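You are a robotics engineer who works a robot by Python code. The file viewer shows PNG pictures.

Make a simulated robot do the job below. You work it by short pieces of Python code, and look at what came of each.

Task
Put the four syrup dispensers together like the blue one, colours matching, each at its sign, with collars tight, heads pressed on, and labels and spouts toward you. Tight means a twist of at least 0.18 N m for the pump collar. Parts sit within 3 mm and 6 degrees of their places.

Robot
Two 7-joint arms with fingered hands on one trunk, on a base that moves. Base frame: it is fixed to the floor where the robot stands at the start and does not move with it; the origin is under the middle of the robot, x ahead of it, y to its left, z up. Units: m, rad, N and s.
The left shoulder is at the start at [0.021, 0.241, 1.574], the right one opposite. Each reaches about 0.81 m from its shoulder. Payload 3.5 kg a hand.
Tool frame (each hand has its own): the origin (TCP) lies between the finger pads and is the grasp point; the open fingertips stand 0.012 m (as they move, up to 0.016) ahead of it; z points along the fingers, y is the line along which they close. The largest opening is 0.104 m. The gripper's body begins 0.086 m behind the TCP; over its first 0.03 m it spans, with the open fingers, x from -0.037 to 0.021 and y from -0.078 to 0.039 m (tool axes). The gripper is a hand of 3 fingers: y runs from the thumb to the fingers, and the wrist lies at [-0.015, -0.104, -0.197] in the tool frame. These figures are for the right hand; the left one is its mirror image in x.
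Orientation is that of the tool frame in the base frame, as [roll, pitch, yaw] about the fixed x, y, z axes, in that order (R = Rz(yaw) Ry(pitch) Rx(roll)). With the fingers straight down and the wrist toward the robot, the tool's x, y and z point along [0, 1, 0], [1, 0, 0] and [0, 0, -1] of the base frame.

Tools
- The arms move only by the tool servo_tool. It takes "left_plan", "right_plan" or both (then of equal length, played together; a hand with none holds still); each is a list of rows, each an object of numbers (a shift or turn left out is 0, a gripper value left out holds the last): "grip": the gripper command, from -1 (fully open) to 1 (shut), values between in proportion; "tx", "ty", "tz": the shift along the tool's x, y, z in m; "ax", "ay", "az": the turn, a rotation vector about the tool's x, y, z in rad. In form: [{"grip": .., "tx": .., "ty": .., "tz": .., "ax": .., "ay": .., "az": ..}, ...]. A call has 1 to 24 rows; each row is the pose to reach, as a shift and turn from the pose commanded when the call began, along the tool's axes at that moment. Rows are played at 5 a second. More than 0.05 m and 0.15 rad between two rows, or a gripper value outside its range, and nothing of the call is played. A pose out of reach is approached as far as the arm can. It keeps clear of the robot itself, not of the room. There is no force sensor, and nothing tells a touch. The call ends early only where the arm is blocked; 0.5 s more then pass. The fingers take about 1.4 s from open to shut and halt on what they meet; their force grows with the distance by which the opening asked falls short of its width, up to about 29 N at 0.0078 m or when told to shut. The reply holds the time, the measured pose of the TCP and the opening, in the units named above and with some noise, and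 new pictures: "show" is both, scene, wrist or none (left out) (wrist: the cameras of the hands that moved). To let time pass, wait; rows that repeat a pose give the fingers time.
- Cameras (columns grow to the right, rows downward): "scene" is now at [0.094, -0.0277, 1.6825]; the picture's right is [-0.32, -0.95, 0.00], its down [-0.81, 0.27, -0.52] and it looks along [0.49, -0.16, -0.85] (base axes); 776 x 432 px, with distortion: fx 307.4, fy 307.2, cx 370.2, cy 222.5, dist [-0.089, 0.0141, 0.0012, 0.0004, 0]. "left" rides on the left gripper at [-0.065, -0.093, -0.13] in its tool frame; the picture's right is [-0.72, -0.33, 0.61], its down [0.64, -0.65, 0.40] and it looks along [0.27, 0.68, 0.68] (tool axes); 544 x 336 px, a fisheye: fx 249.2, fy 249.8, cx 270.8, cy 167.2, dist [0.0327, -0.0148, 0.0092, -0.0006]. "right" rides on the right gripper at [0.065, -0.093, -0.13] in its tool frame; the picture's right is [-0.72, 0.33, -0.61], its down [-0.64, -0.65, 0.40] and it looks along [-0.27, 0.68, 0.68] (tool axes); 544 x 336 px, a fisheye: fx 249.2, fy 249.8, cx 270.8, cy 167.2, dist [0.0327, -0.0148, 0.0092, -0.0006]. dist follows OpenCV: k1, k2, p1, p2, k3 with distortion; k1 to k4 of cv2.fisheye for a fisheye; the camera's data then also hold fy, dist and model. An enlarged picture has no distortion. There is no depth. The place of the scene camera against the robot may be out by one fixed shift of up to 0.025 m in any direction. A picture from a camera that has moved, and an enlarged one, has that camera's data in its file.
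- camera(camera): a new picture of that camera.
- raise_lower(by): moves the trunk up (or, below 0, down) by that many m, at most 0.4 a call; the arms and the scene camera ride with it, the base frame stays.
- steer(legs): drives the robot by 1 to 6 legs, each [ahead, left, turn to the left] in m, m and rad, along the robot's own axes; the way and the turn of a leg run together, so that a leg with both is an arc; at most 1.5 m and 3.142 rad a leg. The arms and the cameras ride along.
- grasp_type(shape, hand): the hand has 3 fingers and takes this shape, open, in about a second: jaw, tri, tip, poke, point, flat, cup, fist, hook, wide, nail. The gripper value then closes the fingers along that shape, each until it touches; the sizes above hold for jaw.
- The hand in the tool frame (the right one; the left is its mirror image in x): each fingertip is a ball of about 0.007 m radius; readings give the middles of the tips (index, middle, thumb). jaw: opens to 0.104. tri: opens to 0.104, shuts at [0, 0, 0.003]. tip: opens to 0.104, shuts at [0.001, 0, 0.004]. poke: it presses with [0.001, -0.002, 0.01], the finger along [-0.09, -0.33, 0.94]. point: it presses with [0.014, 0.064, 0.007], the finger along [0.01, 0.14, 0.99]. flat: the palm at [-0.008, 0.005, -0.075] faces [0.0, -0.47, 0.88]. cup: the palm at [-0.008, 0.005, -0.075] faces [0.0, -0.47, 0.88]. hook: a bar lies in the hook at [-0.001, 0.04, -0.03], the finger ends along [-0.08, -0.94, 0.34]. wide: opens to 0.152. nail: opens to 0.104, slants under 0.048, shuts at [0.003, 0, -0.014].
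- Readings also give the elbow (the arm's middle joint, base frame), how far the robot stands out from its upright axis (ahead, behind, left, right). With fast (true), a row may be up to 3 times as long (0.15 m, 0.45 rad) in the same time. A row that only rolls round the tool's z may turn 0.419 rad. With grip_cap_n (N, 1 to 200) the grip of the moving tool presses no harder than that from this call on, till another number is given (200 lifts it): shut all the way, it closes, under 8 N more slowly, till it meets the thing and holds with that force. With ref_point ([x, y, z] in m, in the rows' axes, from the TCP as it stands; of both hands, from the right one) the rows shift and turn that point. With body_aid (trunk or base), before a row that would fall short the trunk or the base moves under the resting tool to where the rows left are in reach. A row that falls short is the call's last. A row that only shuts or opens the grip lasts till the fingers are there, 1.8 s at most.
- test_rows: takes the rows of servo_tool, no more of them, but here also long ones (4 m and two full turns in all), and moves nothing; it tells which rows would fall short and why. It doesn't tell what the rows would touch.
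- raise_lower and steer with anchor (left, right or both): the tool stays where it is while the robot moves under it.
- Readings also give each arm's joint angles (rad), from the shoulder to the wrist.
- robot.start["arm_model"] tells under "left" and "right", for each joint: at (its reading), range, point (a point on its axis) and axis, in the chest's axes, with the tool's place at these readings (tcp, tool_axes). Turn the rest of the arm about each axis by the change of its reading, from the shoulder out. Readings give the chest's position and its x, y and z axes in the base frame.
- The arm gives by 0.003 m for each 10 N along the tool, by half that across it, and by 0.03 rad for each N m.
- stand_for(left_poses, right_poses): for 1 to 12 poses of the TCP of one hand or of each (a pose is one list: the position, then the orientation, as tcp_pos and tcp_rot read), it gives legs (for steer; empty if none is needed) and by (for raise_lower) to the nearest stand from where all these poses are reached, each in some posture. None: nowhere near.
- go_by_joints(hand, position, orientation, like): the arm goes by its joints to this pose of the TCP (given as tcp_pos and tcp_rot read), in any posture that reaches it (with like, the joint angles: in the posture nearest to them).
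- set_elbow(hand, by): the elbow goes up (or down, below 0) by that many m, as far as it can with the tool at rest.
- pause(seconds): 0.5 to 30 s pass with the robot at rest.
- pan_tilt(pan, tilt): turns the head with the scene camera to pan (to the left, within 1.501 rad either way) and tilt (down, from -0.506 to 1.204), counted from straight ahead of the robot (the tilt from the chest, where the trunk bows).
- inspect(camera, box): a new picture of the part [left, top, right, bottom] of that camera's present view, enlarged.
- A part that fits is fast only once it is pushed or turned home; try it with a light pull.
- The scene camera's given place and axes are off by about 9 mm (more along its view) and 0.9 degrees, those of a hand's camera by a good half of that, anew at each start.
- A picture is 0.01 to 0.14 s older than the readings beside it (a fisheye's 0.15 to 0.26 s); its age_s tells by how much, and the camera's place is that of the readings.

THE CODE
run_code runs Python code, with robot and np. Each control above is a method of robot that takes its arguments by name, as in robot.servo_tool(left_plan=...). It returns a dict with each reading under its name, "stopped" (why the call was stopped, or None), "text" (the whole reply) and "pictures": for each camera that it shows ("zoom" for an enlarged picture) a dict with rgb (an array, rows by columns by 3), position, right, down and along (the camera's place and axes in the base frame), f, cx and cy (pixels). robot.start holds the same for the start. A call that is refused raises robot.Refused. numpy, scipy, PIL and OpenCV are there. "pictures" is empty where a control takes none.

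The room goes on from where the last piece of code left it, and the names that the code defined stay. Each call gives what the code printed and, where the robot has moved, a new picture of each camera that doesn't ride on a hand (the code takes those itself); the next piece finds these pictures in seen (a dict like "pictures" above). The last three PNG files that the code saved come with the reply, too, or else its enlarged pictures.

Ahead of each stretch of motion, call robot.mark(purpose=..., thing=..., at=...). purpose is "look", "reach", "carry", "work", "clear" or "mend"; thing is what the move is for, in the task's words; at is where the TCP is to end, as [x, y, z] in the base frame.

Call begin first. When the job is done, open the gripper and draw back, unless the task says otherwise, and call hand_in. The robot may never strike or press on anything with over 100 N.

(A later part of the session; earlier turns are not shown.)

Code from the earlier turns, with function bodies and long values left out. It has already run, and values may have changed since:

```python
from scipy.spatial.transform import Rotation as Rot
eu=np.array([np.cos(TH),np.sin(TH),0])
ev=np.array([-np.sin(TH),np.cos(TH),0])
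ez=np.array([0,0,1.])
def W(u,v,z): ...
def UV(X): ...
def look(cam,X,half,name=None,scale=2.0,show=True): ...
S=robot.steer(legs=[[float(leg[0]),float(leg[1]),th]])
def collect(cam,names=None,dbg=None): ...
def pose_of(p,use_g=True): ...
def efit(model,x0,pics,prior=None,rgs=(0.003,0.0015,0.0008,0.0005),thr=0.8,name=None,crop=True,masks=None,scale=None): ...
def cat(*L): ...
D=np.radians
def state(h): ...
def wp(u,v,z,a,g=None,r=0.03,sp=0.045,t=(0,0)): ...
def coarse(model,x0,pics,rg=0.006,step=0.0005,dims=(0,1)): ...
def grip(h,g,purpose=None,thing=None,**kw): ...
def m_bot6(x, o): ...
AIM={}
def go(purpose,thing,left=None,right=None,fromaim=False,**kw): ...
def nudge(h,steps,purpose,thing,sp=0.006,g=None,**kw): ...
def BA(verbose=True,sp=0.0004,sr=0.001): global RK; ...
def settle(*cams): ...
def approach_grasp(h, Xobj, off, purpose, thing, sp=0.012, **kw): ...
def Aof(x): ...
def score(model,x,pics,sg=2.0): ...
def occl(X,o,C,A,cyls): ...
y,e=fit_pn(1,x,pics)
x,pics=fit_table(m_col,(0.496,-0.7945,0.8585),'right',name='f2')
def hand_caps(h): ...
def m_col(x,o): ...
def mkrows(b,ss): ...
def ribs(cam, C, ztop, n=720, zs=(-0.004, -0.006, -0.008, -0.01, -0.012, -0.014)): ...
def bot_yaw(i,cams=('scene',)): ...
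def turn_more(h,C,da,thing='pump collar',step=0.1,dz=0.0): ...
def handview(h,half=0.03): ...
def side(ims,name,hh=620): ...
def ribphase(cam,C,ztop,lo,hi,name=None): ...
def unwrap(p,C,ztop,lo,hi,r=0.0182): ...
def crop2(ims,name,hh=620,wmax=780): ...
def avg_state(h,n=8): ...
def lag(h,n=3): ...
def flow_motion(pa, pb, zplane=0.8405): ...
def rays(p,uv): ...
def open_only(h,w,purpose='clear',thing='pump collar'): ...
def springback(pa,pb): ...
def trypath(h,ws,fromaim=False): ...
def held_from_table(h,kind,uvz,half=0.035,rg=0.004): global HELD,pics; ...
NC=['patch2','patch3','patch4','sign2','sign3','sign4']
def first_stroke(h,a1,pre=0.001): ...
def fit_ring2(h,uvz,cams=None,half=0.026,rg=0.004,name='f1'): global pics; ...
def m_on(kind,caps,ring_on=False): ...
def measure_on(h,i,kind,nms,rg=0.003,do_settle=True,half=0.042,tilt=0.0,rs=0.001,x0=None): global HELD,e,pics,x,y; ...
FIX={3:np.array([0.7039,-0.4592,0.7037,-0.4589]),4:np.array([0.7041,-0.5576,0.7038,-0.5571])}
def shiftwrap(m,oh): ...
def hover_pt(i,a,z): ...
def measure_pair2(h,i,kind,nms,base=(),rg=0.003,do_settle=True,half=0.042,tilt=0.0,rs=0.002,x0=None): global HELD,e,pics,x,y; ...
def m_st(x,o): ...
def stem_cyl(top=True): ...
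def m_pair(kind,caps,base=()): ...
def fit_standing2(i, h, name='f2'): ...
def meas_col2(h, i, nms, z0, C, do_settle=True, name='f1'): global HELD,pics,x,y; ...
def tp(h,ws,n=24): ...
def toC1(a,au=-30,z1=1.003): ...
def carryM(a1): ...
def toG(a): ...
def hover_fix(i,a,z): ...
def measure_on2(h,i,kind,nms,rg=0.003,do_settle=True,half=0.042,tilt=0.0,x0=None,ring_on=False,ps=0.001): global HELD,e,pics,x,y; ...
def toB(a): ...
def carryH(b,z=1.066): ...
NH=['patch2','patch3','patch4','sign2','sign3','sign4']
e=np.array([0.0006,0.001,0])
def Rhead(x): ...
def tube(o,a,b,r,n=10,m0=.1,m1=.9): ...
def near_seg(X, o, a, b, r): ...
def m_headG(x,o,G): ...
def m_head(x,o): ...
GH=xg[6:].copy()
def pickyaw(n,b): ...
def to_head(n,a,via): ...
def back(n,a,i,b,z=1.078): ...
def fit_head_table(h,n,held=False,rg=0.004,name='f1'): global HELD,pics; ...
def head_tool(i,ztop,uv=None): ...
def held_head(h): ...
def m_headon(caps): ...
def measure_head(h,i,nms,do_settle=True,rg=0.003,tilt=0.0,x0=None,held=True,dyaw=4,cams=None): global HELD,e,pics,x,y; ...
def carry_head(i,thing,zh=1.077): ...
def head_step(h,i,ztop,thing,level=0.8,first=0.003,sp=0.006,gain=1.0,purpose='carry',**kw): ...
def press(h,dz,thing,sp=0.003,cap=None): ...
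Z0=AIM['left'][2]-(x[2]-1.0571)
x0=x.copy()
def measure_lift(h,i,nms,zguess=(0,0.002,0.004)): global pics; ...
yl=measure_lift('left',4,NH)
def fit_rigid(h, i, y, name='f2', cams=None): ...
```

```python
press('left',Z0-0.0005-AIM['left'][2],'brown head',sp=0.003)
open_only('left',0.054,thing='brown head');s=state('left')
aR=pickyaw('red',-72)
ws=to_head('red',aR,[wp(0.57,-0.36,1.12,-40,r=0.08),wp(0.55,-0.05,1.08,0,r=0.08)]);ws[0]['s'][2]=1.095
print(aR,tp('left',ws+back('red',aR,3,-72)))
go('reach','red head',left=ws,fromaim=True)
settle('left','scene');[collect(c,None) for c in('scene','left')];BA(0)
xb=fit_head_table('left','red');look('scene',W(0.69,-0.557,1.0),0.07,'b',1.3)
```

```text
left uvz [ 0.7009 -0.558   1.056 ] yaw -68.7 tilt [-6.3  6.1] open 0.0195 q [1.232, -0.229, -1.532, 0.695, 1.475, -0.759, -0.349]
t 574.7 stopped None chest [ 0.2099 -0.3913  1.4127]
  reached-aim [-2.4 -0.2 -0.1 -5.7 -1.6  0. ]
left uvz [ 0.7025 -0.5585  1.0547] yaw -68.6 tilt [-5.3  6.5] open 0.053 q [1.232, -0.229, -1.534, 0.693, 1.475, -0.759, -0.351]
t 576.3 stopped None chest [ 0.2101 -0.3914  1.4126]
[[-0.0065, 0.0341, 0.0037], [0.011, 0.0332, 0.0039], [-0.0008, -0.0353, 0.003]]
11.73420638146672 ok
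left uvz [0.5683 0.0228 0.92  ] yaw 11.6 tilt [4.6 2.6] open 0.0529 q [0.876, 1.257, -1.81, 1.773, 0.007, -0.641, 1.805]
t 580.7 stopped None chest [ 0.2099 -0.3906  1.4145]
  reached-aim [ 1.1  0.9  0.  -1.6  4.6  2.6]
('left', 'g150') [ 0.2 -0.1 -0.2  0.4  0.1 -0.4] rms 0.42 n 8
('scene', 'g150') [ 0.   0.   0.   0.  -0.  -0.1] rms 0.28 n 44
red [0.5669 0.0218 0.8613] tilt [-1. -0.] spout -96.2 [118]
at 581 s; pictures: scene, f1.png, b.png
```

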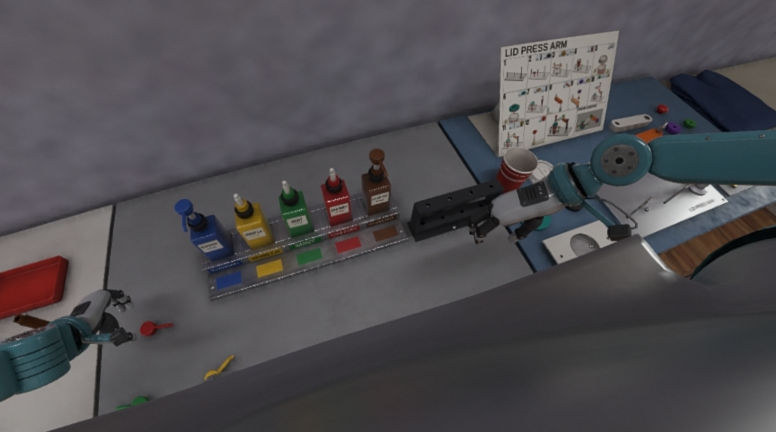

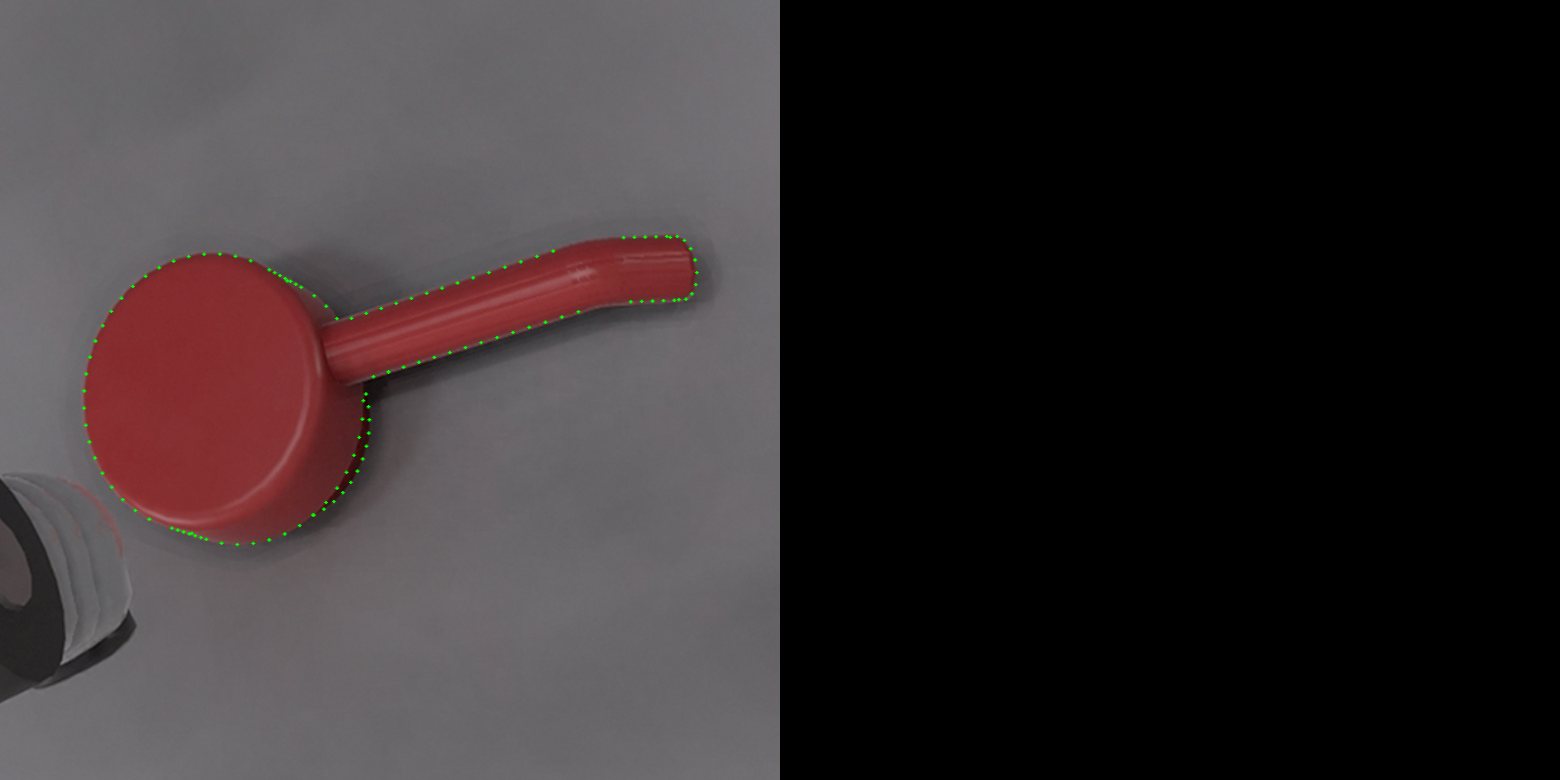

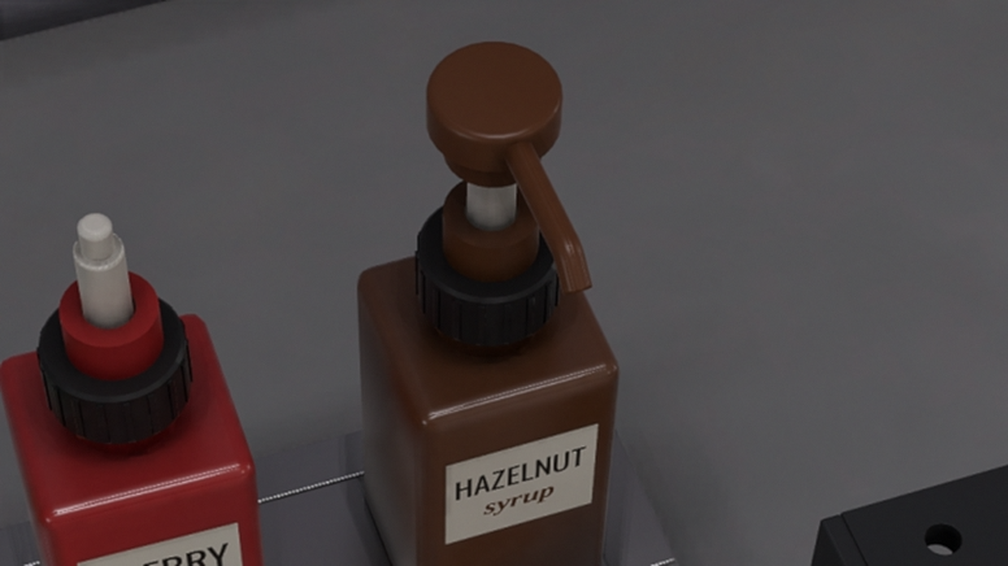

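```python
approach_grasp('left',W(*xb[:3]),[0.002,-0.0012,-0.002],'reach','red head',sp=0.02)
grip('left',1,grip_cap_n=12)
settle('left');xh=fit_head_table('left','red',held=True,name='b');print(S['left_opening'],S['left_fingertips'])
if 0.018<S['left_opening']<0.03:
    ws=carry_head(3,'red head')
    if go('carry','red head',left=ws,fromaim=True): measure_head('left',3,NC,tilt=0.02,rg=0.004)
```

```text
shift [ -0.2057  -1.3536 -61.0604]
left uvz [0.5688 0.0193 0.86  ] yaw 11.5 tilt [4.6 2.6] open 0.0529 q [0.726, 1.103, -1.756, 1.545, -0.15, -0.578, 1.957]
t 582.4 stopped None chest [ 0.2099 -0.3906  1.4145]
  reached-aim [ 1.8 -1.2  1.1 -3.6  4.6  2.6]
left uvz [0.5688 0.0192 0.8601] yaw 11.5 tilt [4.6 2.6] open 0.0252 q [0.726, 1.103, -1.756, 1.546, -0.148, -0.578, 1.957]
t 584.1 stopped None chest [ 0.2098 -0.3905  1.4145]
[[-0.006, 0.0167, 0.0039], [0.0112, 0.0157, 0.004], [0.0, -0.0233, 0.0027]]
red [0.5654 0.0227 0.8609] tilt [-20.  -4.] spout -95.0 [92]
held [ 2.5 -2.2 -1.2]
0.0224 [[-0.0055, 0.0159, 0.0041], [0.0112, 0.0157, 0.004], [0.0, -0.0233, 0.0027]]
place yaw -73.40796935485801 ok
left uvz [ 0.7008 -0.4643  1.0747] yaw -73.8 tilt [  5.4 -24.5] open 0.0222 q [1.375, 0.14, -1.724, 1.166, 1.618, -0.689, -0.326]
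t 588.9 stopped None chest [ 0.2102 -0.3906  1.4131]
  reached-aim [-1.4 -2.3 -1.  -7.6 -4.3 -0.5]
('left', 'g152') [-0.1  0.   0.4 -0.1  0.  -0.6] rms 0.18 n 12
('scene', 'g152') [ 0.1  0.  -0.1  0.  -0.   0. ] rms 0.19 n 24
head [ 0.7027 -0.4616  1.0754] tilt [-9. 10.] spout 179.7 stem [ 0.7047 -0.4597] collar [ 0.7039 -0.4591] camshift [ 0.1  0.1 -0.1] [291, 245] 
 stem - hub bottom [2.2  2.02] hub z 1.0546 held [ 3.  -2.1 -1. ] [[-0.0055, 0.0159, 0.0041], [0.0112, 0.0157, 0.004], [0.0005, -0.0226, 0.003]]
at 589 s; pictures: scene, b.png, f1.png
```

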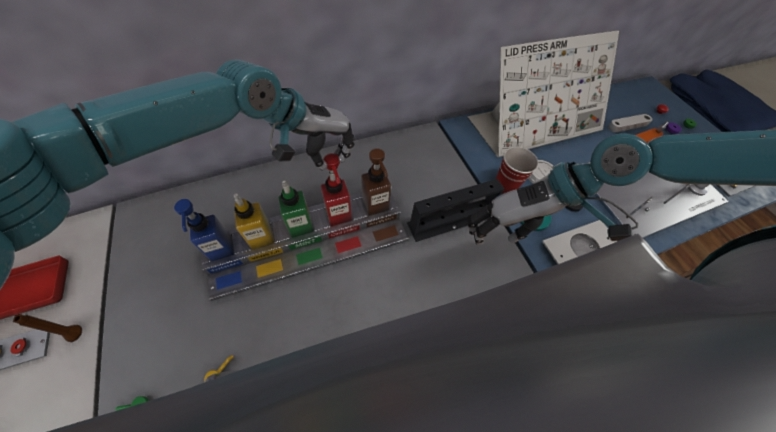

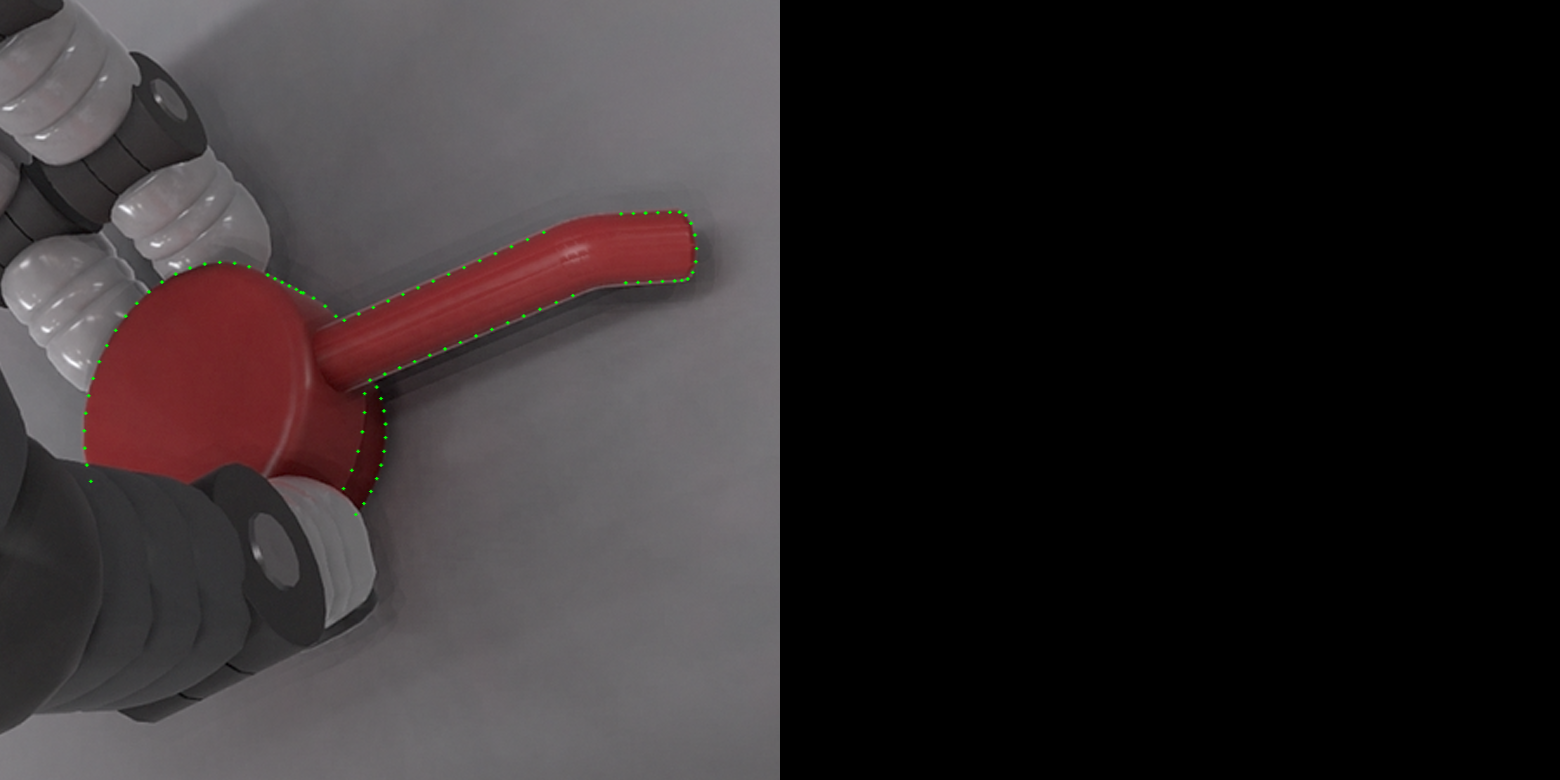

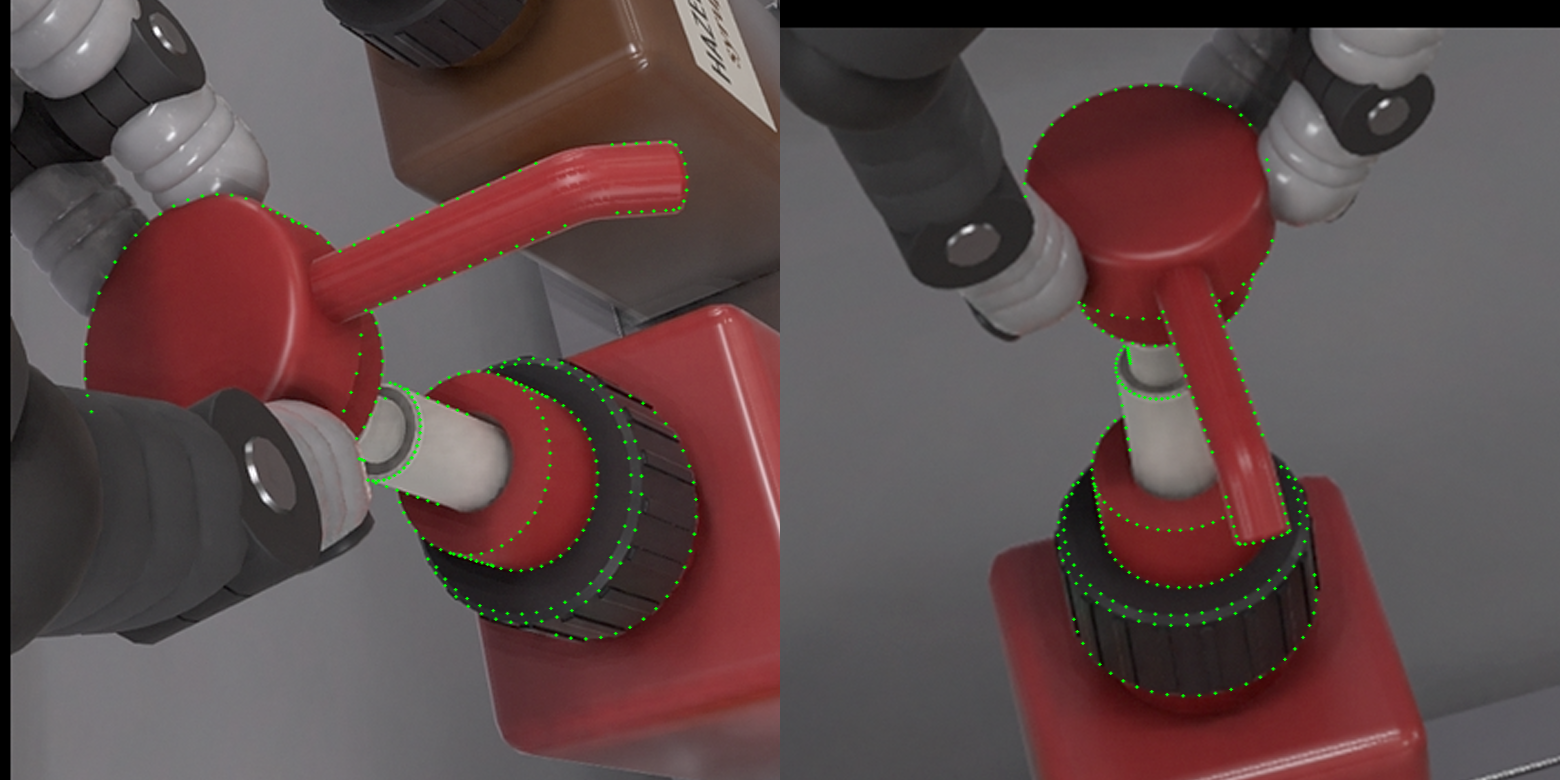

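```python
DS={1:np.array([0.00065,-0.00025]),2:np.array([0.00015,0.0001]),3:np.array([0.0003,-0.0004]),4:np.array([0.00055,-0.0006])}
def fix_e(i):
    global e
    bot=UV(W(*x[:3])-GH[4]*Aof(x));FIX[i][:2]=y[8:10]+DS[i];e=np.r_[FIX[i][:2]-bot[:2],0];print('  by the collar: stem - hub',np.round(e[:2]*1000,2))
fix_e(3)
head_step('left',3,1.068,'red head',level=0.7)
measure_head('left',3,NC);fix_e(3)
```

```text
by the collar: stem - hub [1.72 2.29]
shift [ 1.6  2.2 -7.4 -0.   6.  -7.1]
left uvz [ 0.7041 -0.4614  1.0669] yaw -73.7 tilt [ 15.4 -25.7] open 0.0222 q [1.363, 0.136, -1.726, 1.15, 1.613, -0.688, -0.34]
t 590.0 stopped None chest [ 0.2104 -0.3906  1.4131]
  reached-aim [ 0.3 -1.5 -1.4 -5.5 -0.3  5.3]
('left', 'g153') [ 0.1  0.4  0.4  0.7 -0.3 -0.2] rms 0.26 n 12
('scene', 'g153') [-0.   0.   0.1 -0.1 -0.   0.2] rms 0.27 n 24
head [ 0.7044 -0.4588  1.0684] tilt [0. 5.] spout 179.8 stem [ 0.7046 -0.4597] collar [ 0.7039 -0.459 ] camshift [-0.1 -0.2  0.1] [276, 253] 
 stem - hub bottom [ 0.39 -0.86] hub z 1.0476 held [ 3.2 -2.3 -0.8] [[-0.0055, 0.0159, 0.0041], [0.0112, 0.0157, 0.004], [0.0005, -0.0226, 0.003]]
  by the collar: stem - hub [-0.07 -0.52]
at 591 s; pictures: scene, f1.png
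```

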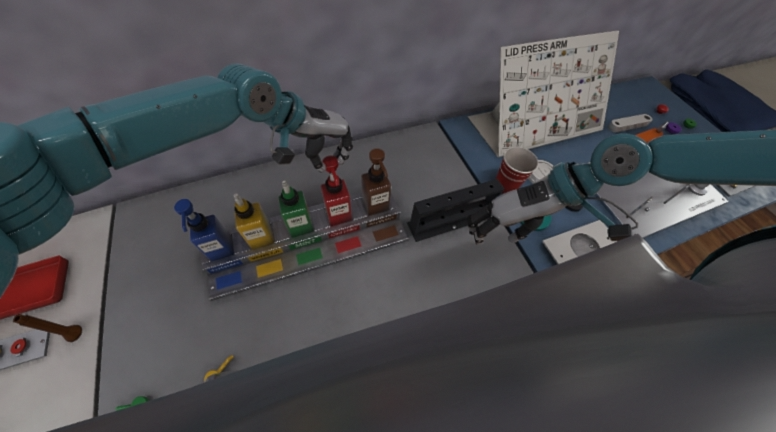

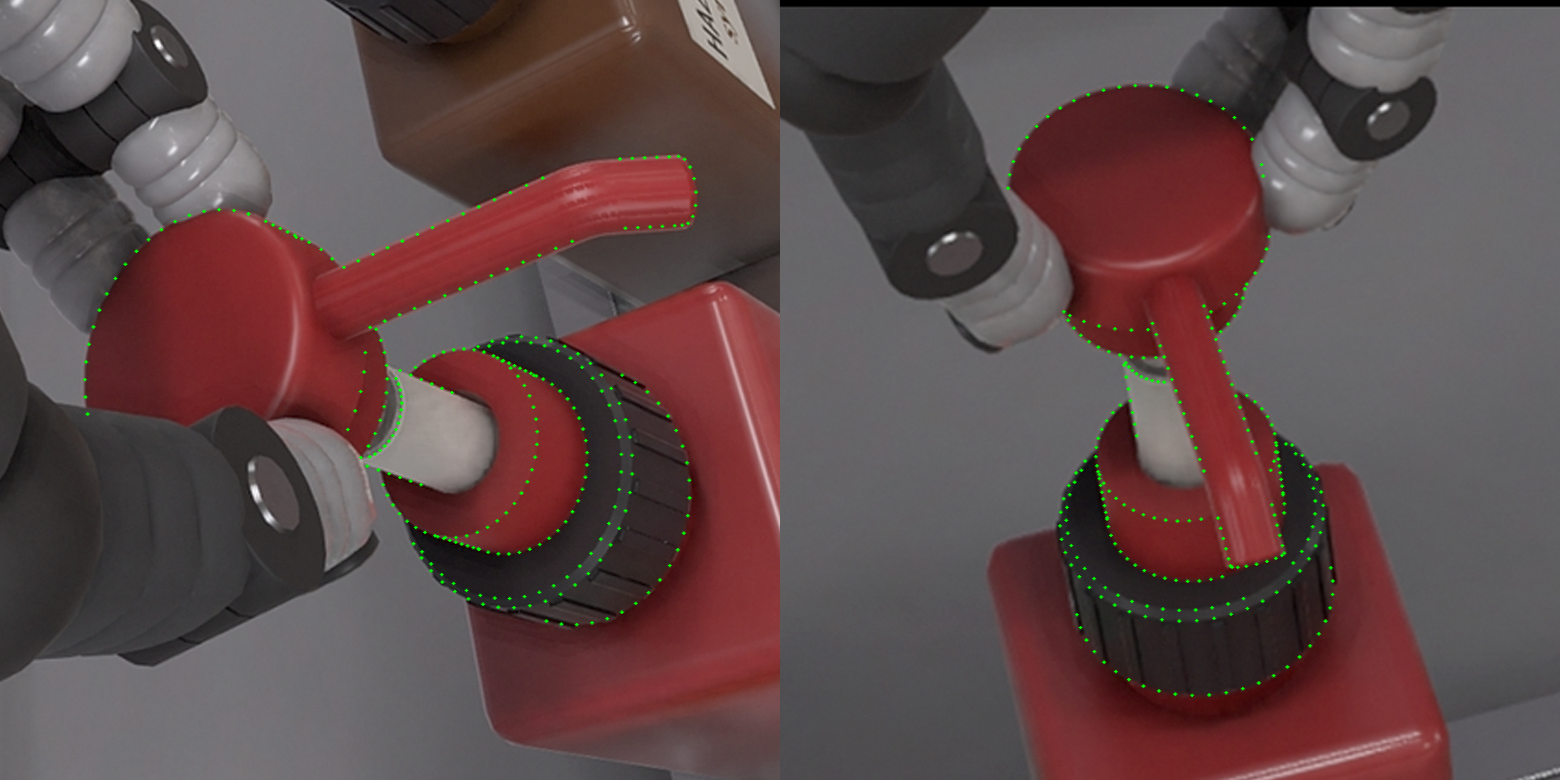

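```python
nudge('left',[[-0.0001,-0.0005,-0.0008],[-0.0001,-0.0005,1.0612-x[2]]],'carry','red head',sp=0.003)
measure_head('left',3,NC,tilt=0.02);fix_e(3)
```

```text
left uvz [ 0.7024 -0.4625  1.0598] yaw -73.7 tilt [ 15.4 -25.7] open 0.0225 q [1.347, 0.127, -1.724, 1.129, 1.613, -0.681, -0.358]
t 591.7 stopped None chest [ 0.2101 -0.3907  1.4131]
  reached-aim [-1.3 -2.1 -1.3 -5.5 -0.3  5.3]
('left', 'g154') [ 0.2 -0.3 -0.5 -0.5 -0.4  0.3] rms 0.43 n 12
('scene', 'g154') [-0.  -0.   0.1 -0.1 -0.1  0.2] rms 0.27 n 24
head [ 0.7044 -0.459   1.0615] tilt [ -8. -11.] spout 181.0 stem [ 0.7044 -0.4593] collar [ 0.7039 -0.4588] camshift [ 0.1 -0.1  0.5] [251, 238] 
 stem - hub bottom [-0.22 -0.14] hub z 1.0406 held [ 2.9 -2.9 -0.8] [[-0.0055, 0.0159, 0.0041], [0.0122, 0.0149, 0.0038], [-0.001, -0.0236, 0.0029]]
  by the collar: stem - hub [-0.44 -0.03]
at 592 s; pictures: scene, f1.png
```

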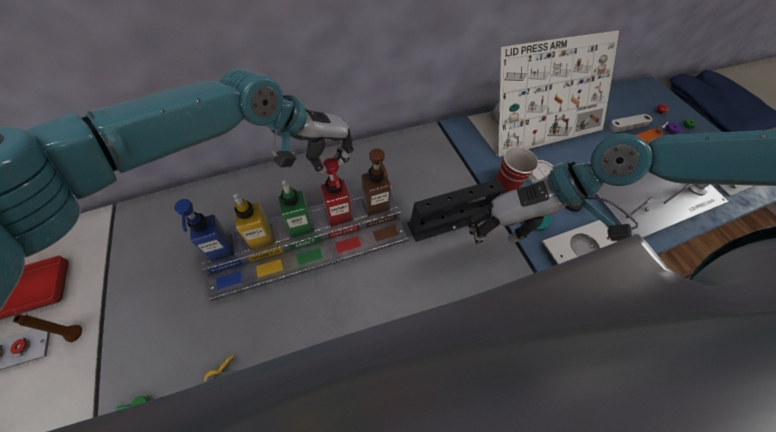

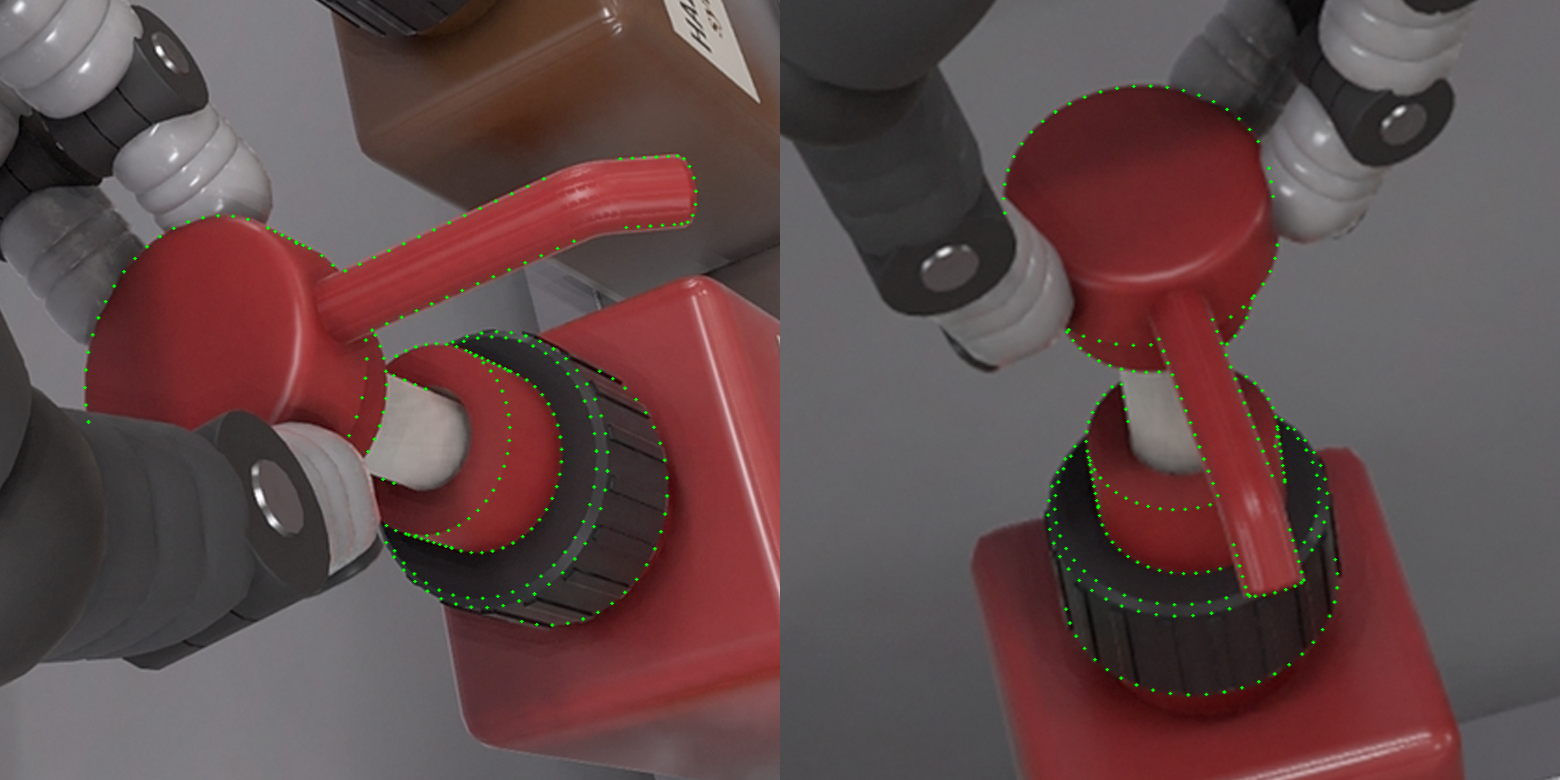

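```python
Z0=AIM['left'][2]-(x[2]-1.0571)
nudge('left',[[0,0,-0.002,D(-1.0)],[0,0,Z0-0.006-AIM['left'][2],D(-1.0)]],'work','red head',sp=0.003,grip_cap_n=25)
x0=x.copy();x0[2]=1.0572;measure_head('left',3,NC,x0=x0)
```

```text
left uvz [ 0.7024 -0.4629  1.0544] yaw -74.6 tilt [ 16.2 -33.9] open 0.019 q [1.332, 0.117, -1.719, 1.107, 1.618, -0.682, -0.393]
t 593.4 stopped None chest [ 0.2094 -0.3911  1.4144]
  reached-aim [-1.3 -2.6  3.7 -3.   0.4 -2.9]
('left', 'g155') [-0.1  0.3 -0.4  0.8  0.4 -1.2] rms 0.39 n 12
('scene', 'g155') [ 0.1 -0.  -0.1 -0.  -0.1 -0. ] rms 0.23 n 24
head [ 0.7048 -0.4599  1.057 ] tilt [3. 4.] spout 177.9 stem [ 0.7048 -0.4598] collar [ 0.7044 -0.4594] camshift [ 0.1 -0.1  0.2] [244, 232] 
 stem - hub bottom [ 0.08 -0.02] hub z 1.0362 held [ 3.7 -2.4 -1.2] [[-0.0067, 0.0142, 0.004], [0.0109, 0.015, 0.0026], [0.0001, -0.0219, 0.0025]]
at 594 s; pictures: scene, f1.png
```

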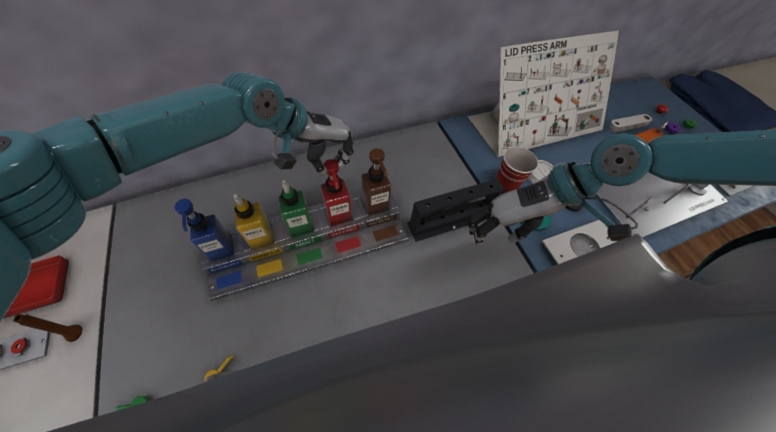

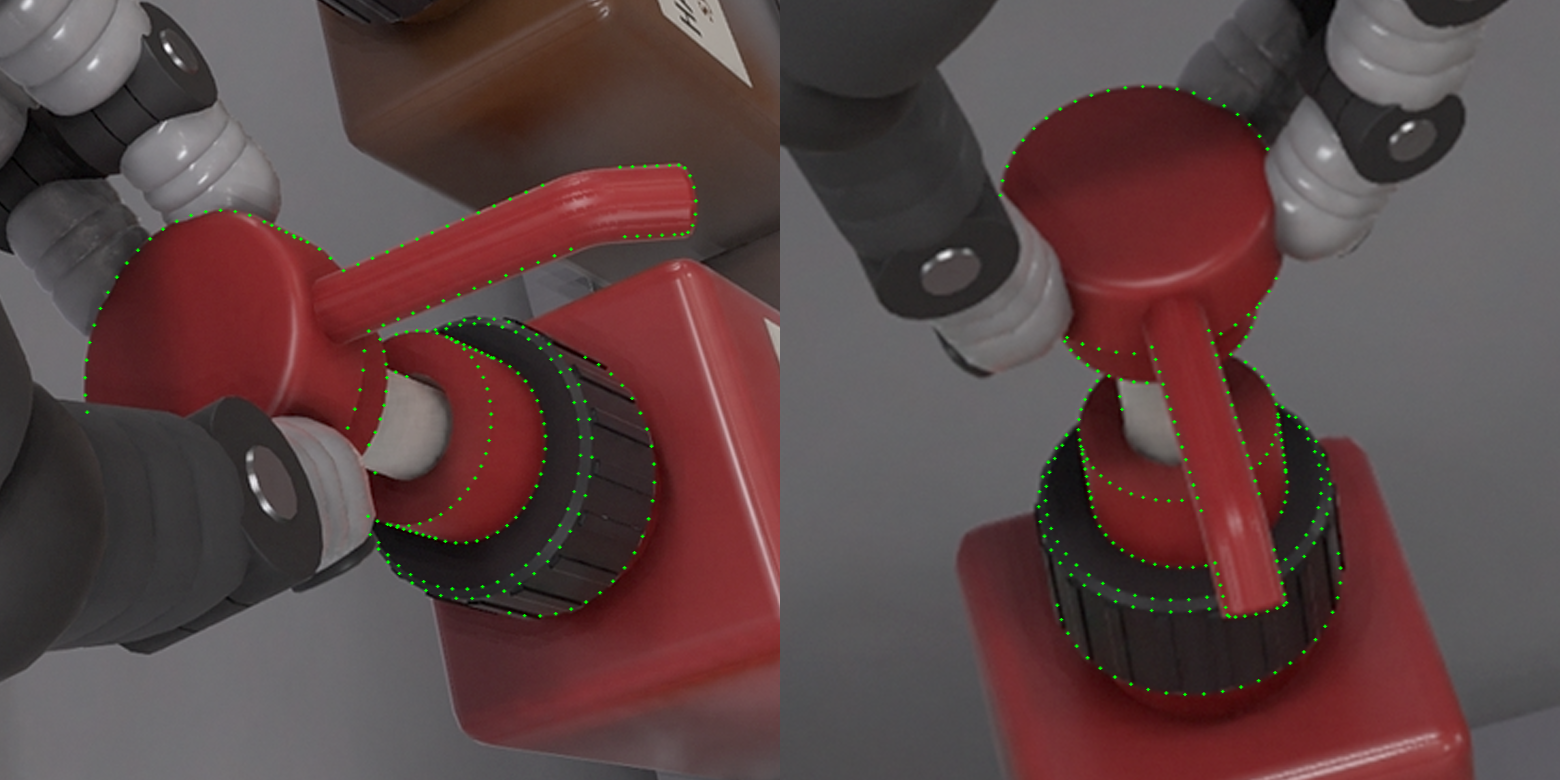

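```python
nudge('left',[[0,0,Z0+0.0035-AIM['left'][2],D(1.0)]],'work','red head',sp=0.003)
yl=measure_lift('left',3,NC);zr=fit_rigid('left',3,yl)
```

```text
left uvz [ 0.7027 -0.4601  1.0567] yaw -73.5 tilt [ 16.9 -30.4] open 0.0186 q [1.342, 0.131, -1.724, 1.136, 1.595, -0.677, -0.346]
t 595.2 stopped None chest [ 0.2094 -0.3894  1.4145]
  reached-aim [-1.   0.2 -3.5 -1.4  1.2  0.6]
('left', 'g156') [-0.1  0.5 -0.3  1.2  0.2 -0.3] rms 0.42 n 12
('scene', 'g156') [ 0.1 -0.  -0.1  0.  -0.1 -0.1] rms 0.20 n 24
head [ 0.7051 -0.4584  1.059 ] tilt [-7. 12.] spout 178.5 bottle lifted 1.9 mm head above its seat -0.0 mm stem [ 0.705  -0.4586] [247, 225]
shift [0.3 1.  1.7] lean [-1.  5.] head above seat -0.01 mm head lean on stem [10.  4.] spout 178.5 label 180.4 cam [-0.5  0.   0.4] [331, 322]
at 596 s; pictures: scene, f1.png, f2.png
```

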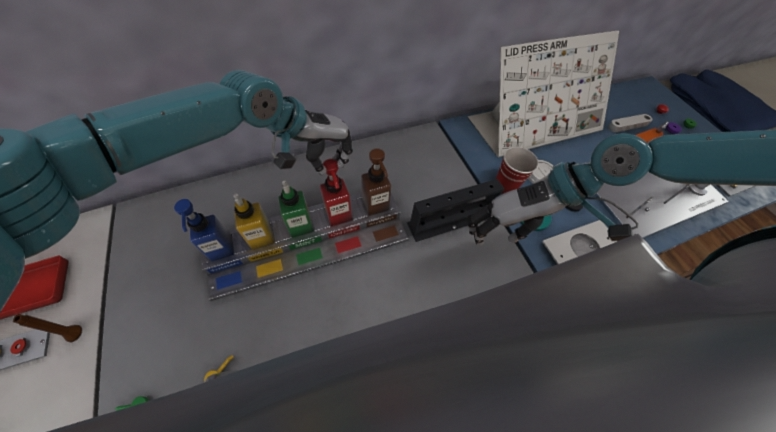

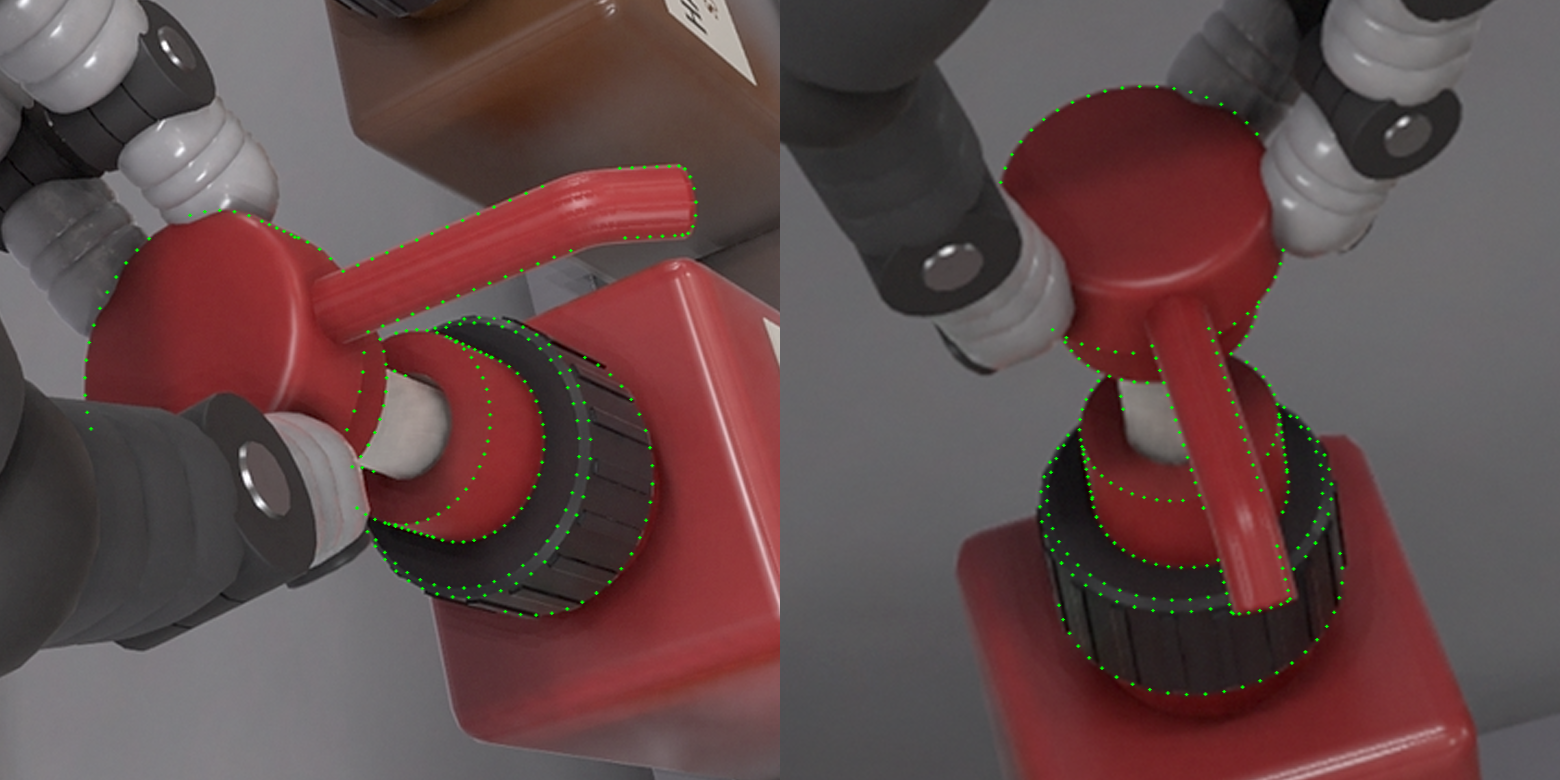

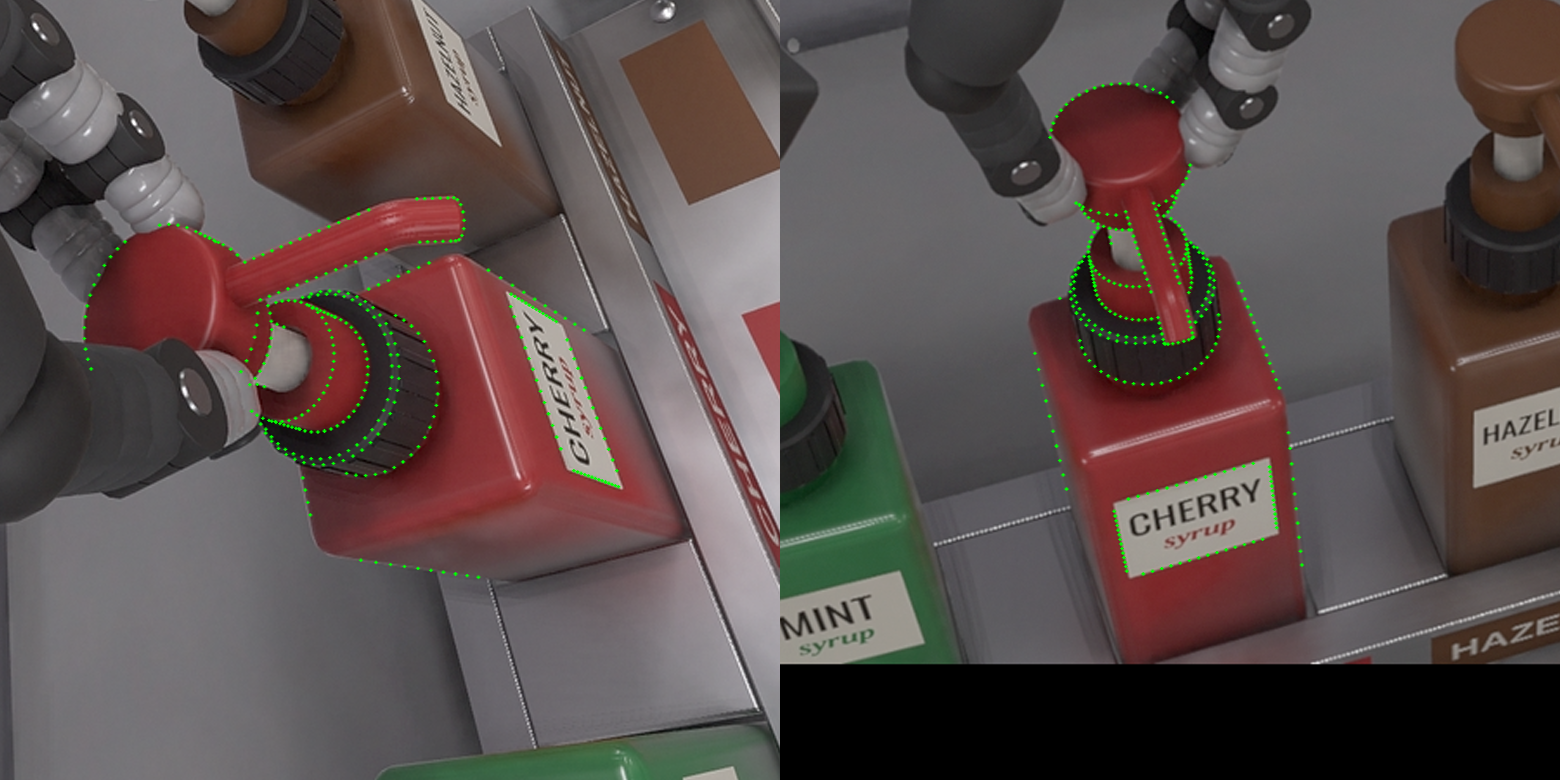

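```python
robot.mark(purpose='work',thing='red head',at=[float(x) for x in AIM['left'][:3]]) if False else None
print(Z0, AIM['left'])
press('left',Z0-0.0005-AIM['left'][2],'red head',sp=0.003)
open_only('left',0.054,thing='red head')
s=state('left')
print(s)
import inspect as _i
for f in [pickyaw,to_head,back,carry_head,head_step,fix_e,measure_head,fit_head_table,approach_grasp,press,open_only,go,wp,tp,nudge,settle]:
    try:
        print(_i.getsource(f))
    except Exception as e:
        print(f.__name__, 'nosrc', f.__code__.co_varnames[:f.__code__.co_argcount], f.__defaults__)
```

```text
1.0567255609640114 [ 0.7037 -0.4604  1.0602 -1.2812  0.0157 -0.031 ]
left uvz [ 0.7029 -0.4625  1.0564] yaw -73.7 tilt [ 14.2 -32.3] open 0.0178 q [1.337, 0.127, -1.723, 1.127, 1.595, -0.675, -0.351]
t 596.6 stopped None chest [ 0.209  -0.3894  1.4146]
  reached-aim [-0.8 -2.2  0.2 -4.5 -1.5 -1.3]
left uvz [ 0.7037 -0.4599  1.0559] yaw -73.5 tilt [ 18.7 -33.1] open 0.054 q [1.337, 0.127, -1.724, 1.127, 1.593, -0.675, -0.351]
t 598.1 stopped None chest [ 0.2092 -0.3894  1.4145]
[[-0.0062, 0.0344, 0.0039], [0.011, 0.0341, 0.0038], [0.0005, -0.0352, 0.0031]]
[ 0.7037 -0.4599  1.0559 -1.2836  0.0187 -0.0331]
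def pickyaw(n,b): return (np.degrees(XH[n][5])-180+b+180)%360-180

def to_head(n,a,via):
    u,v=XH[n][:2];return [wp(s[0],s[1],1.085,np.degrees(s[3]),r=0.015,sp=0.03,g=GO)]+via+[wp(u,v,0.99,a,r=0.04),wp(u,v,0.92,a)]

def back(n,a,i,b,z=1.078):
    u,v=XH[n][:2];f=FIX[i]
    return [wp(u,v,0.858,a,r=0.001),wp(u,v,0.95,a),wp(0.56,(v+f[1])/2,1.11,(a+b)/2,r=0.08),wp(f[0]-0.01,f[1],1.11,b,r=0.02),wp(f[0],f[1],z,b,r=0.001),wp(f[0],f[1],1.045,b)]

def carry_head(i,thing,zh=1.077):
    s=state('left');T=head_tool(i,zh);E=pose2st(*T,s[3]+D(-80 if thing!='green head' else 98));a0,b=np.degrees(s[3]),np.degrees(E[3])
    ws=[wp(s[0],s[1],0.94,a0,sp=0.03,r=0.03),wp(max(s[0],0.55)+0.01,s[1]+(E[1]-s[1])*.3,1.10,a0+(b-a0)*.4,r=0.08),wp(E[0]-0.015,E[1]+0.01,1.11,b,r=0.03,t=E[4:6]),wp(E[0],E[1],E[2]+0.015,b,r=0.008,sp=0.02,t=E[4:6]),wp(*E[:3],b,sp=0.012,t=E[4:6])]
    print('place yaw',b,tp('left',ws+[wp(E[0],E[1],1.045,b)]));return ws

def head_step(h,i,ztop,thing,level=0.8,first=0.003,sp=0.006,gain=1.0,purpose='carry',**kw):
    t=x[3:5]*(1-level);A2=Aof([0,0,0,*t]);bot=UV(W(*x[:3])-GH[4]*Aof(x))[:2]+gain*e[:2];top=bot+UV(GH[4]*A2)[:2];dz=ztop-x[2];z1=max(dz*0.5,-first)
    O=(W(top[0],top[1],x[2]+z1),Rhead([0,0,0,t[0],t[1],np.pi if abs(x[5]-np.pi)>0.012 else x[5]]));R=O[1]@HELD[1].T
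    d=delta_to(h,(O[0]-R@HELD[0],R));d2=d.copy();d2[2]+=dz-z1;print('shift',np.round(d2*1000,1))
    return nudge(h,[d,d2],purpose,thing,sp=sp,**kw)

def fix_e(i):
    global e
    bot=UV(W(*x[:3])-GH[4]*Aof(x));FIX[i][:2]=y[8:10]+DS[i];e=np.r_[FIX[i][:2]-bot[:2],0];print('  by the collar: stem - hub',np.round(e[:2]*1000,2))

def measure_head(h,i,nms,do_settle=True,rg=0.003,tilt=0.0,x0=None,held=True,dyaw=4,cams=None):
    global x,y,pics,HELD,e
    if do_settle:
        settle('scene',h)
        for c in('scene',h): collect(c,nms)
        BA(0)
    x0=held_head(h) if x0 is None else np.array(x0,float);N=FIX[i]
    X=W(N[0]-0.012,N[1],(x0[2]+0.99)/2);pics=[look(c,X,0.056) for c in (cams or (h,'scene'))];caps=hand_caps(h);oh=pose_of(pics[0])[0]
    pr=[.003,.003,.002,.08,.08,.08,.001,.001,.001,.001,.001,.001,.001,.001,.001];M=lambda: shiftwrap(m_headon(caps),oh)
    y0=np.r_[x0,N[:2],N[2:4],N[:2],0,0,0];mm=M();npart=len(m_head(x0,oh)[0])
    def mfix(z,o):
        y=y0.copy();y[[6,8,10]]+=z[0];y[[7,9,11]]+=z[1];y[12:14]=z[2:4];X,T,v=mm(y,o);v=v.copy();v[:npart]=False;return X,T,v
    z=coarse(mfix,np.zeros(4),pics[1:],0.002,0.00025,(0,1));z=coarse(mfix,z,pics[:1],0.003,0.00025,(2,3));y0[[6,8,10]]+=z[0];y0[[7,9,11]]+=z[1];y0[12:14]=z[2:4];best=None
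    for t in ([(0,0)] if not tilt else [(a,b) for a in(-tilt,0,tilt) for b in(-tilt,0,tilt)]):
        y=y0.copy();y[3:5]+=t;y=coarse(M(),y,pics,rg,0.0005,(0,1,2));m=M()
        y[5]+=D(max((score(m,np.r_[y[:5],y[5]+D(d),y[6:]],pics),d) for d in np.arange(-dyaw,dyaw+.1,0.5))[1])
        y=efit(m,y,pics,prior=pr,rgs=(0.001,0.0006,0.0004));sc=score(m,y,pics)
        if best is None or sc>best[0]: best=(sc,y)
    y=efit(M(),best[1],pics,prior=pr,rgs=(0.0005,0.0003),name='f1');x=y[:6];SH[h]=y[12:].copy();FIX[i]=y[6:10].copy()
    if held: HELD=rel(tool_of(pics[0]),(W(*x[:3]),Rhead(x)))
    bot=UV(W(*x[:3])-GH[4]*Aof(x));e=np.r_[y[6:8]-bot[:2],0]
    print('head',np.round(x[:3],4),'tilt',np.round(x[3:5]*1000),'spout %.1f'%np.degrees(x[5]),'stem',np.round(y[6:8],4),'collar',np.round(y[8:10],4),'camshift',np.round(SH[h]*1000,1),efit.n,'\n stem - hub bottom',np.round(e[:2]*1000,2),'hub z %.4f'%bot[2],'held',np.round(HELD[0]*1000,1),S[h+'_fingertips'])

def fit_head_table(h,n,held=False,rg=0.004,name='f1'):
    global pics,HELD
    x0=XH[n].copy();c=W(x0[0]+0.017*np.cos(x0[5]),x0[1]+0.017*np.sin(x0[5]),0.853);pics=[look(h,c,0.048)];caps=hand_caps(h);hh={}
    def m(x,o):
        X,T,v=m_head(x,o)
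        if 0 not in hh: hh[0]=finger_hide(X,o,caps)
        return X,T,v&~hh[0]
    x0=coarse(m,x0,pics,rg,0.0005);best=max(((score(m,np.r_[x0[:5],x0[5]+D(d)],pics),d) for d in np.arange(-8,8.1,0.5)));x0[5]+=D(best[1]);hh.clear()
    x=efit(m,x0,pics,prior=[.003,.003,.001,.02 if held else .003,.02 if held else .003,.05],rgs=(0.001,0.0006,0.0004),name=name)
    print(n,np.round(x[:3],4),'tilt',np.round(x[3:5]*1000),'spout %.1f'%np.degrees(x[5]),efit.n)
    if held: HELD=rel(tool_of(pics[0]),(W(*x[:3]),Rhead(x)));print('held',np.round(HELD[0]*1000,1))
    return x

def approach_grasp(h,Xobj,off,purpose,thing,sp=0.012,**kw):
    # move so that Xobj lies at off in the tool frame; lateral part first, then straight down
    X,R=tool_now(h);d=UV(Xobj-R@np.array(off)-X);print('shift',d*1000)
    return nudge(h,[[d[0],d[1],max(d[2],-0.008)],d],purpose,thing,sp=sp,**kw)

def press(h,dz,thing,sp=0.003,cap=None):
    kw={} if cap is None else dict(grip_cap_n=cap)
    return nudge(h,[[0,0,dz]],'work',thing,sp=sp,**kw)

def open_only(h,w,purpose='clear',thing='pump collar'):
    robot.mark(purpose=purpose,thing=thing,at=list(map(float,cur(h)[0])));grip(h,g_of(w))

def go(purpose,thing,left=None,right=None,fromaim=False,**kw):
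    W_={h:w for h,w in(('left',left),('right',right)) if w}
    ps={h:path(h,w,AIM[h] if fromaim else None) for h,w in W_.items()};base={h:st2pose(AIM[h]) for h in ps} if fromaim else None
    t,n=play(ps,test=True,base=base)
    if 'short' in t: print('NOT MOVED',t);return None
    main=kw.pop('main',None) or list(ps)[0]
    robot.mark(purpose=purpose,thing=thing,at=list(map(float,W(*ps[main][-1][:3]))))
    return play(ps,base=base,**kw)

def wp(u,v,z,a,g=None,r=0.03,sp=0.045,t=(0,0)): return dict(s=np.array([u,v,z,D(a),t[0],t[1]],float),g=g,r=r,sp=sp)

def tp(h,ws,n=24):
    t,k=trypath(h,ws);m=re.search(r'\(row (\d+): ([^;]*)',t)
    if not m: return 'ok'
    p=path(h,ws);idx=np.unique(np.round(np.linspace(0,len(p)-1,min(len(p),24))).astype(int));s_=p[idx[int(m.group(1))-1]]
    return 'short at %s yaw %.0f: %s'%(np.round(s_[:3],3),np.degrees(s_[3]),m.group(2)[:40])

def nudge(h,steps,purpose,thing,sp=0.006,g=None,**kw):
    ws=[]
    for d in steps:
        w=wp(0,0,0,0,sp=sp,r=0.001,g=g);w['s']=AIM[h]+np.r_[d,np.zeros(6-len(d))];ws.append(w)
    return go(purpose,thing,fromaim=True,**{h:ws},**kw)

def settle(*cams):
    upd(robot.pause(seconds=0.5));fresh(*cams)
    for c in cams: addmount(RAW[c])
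at 598 s; pictures: scene
```

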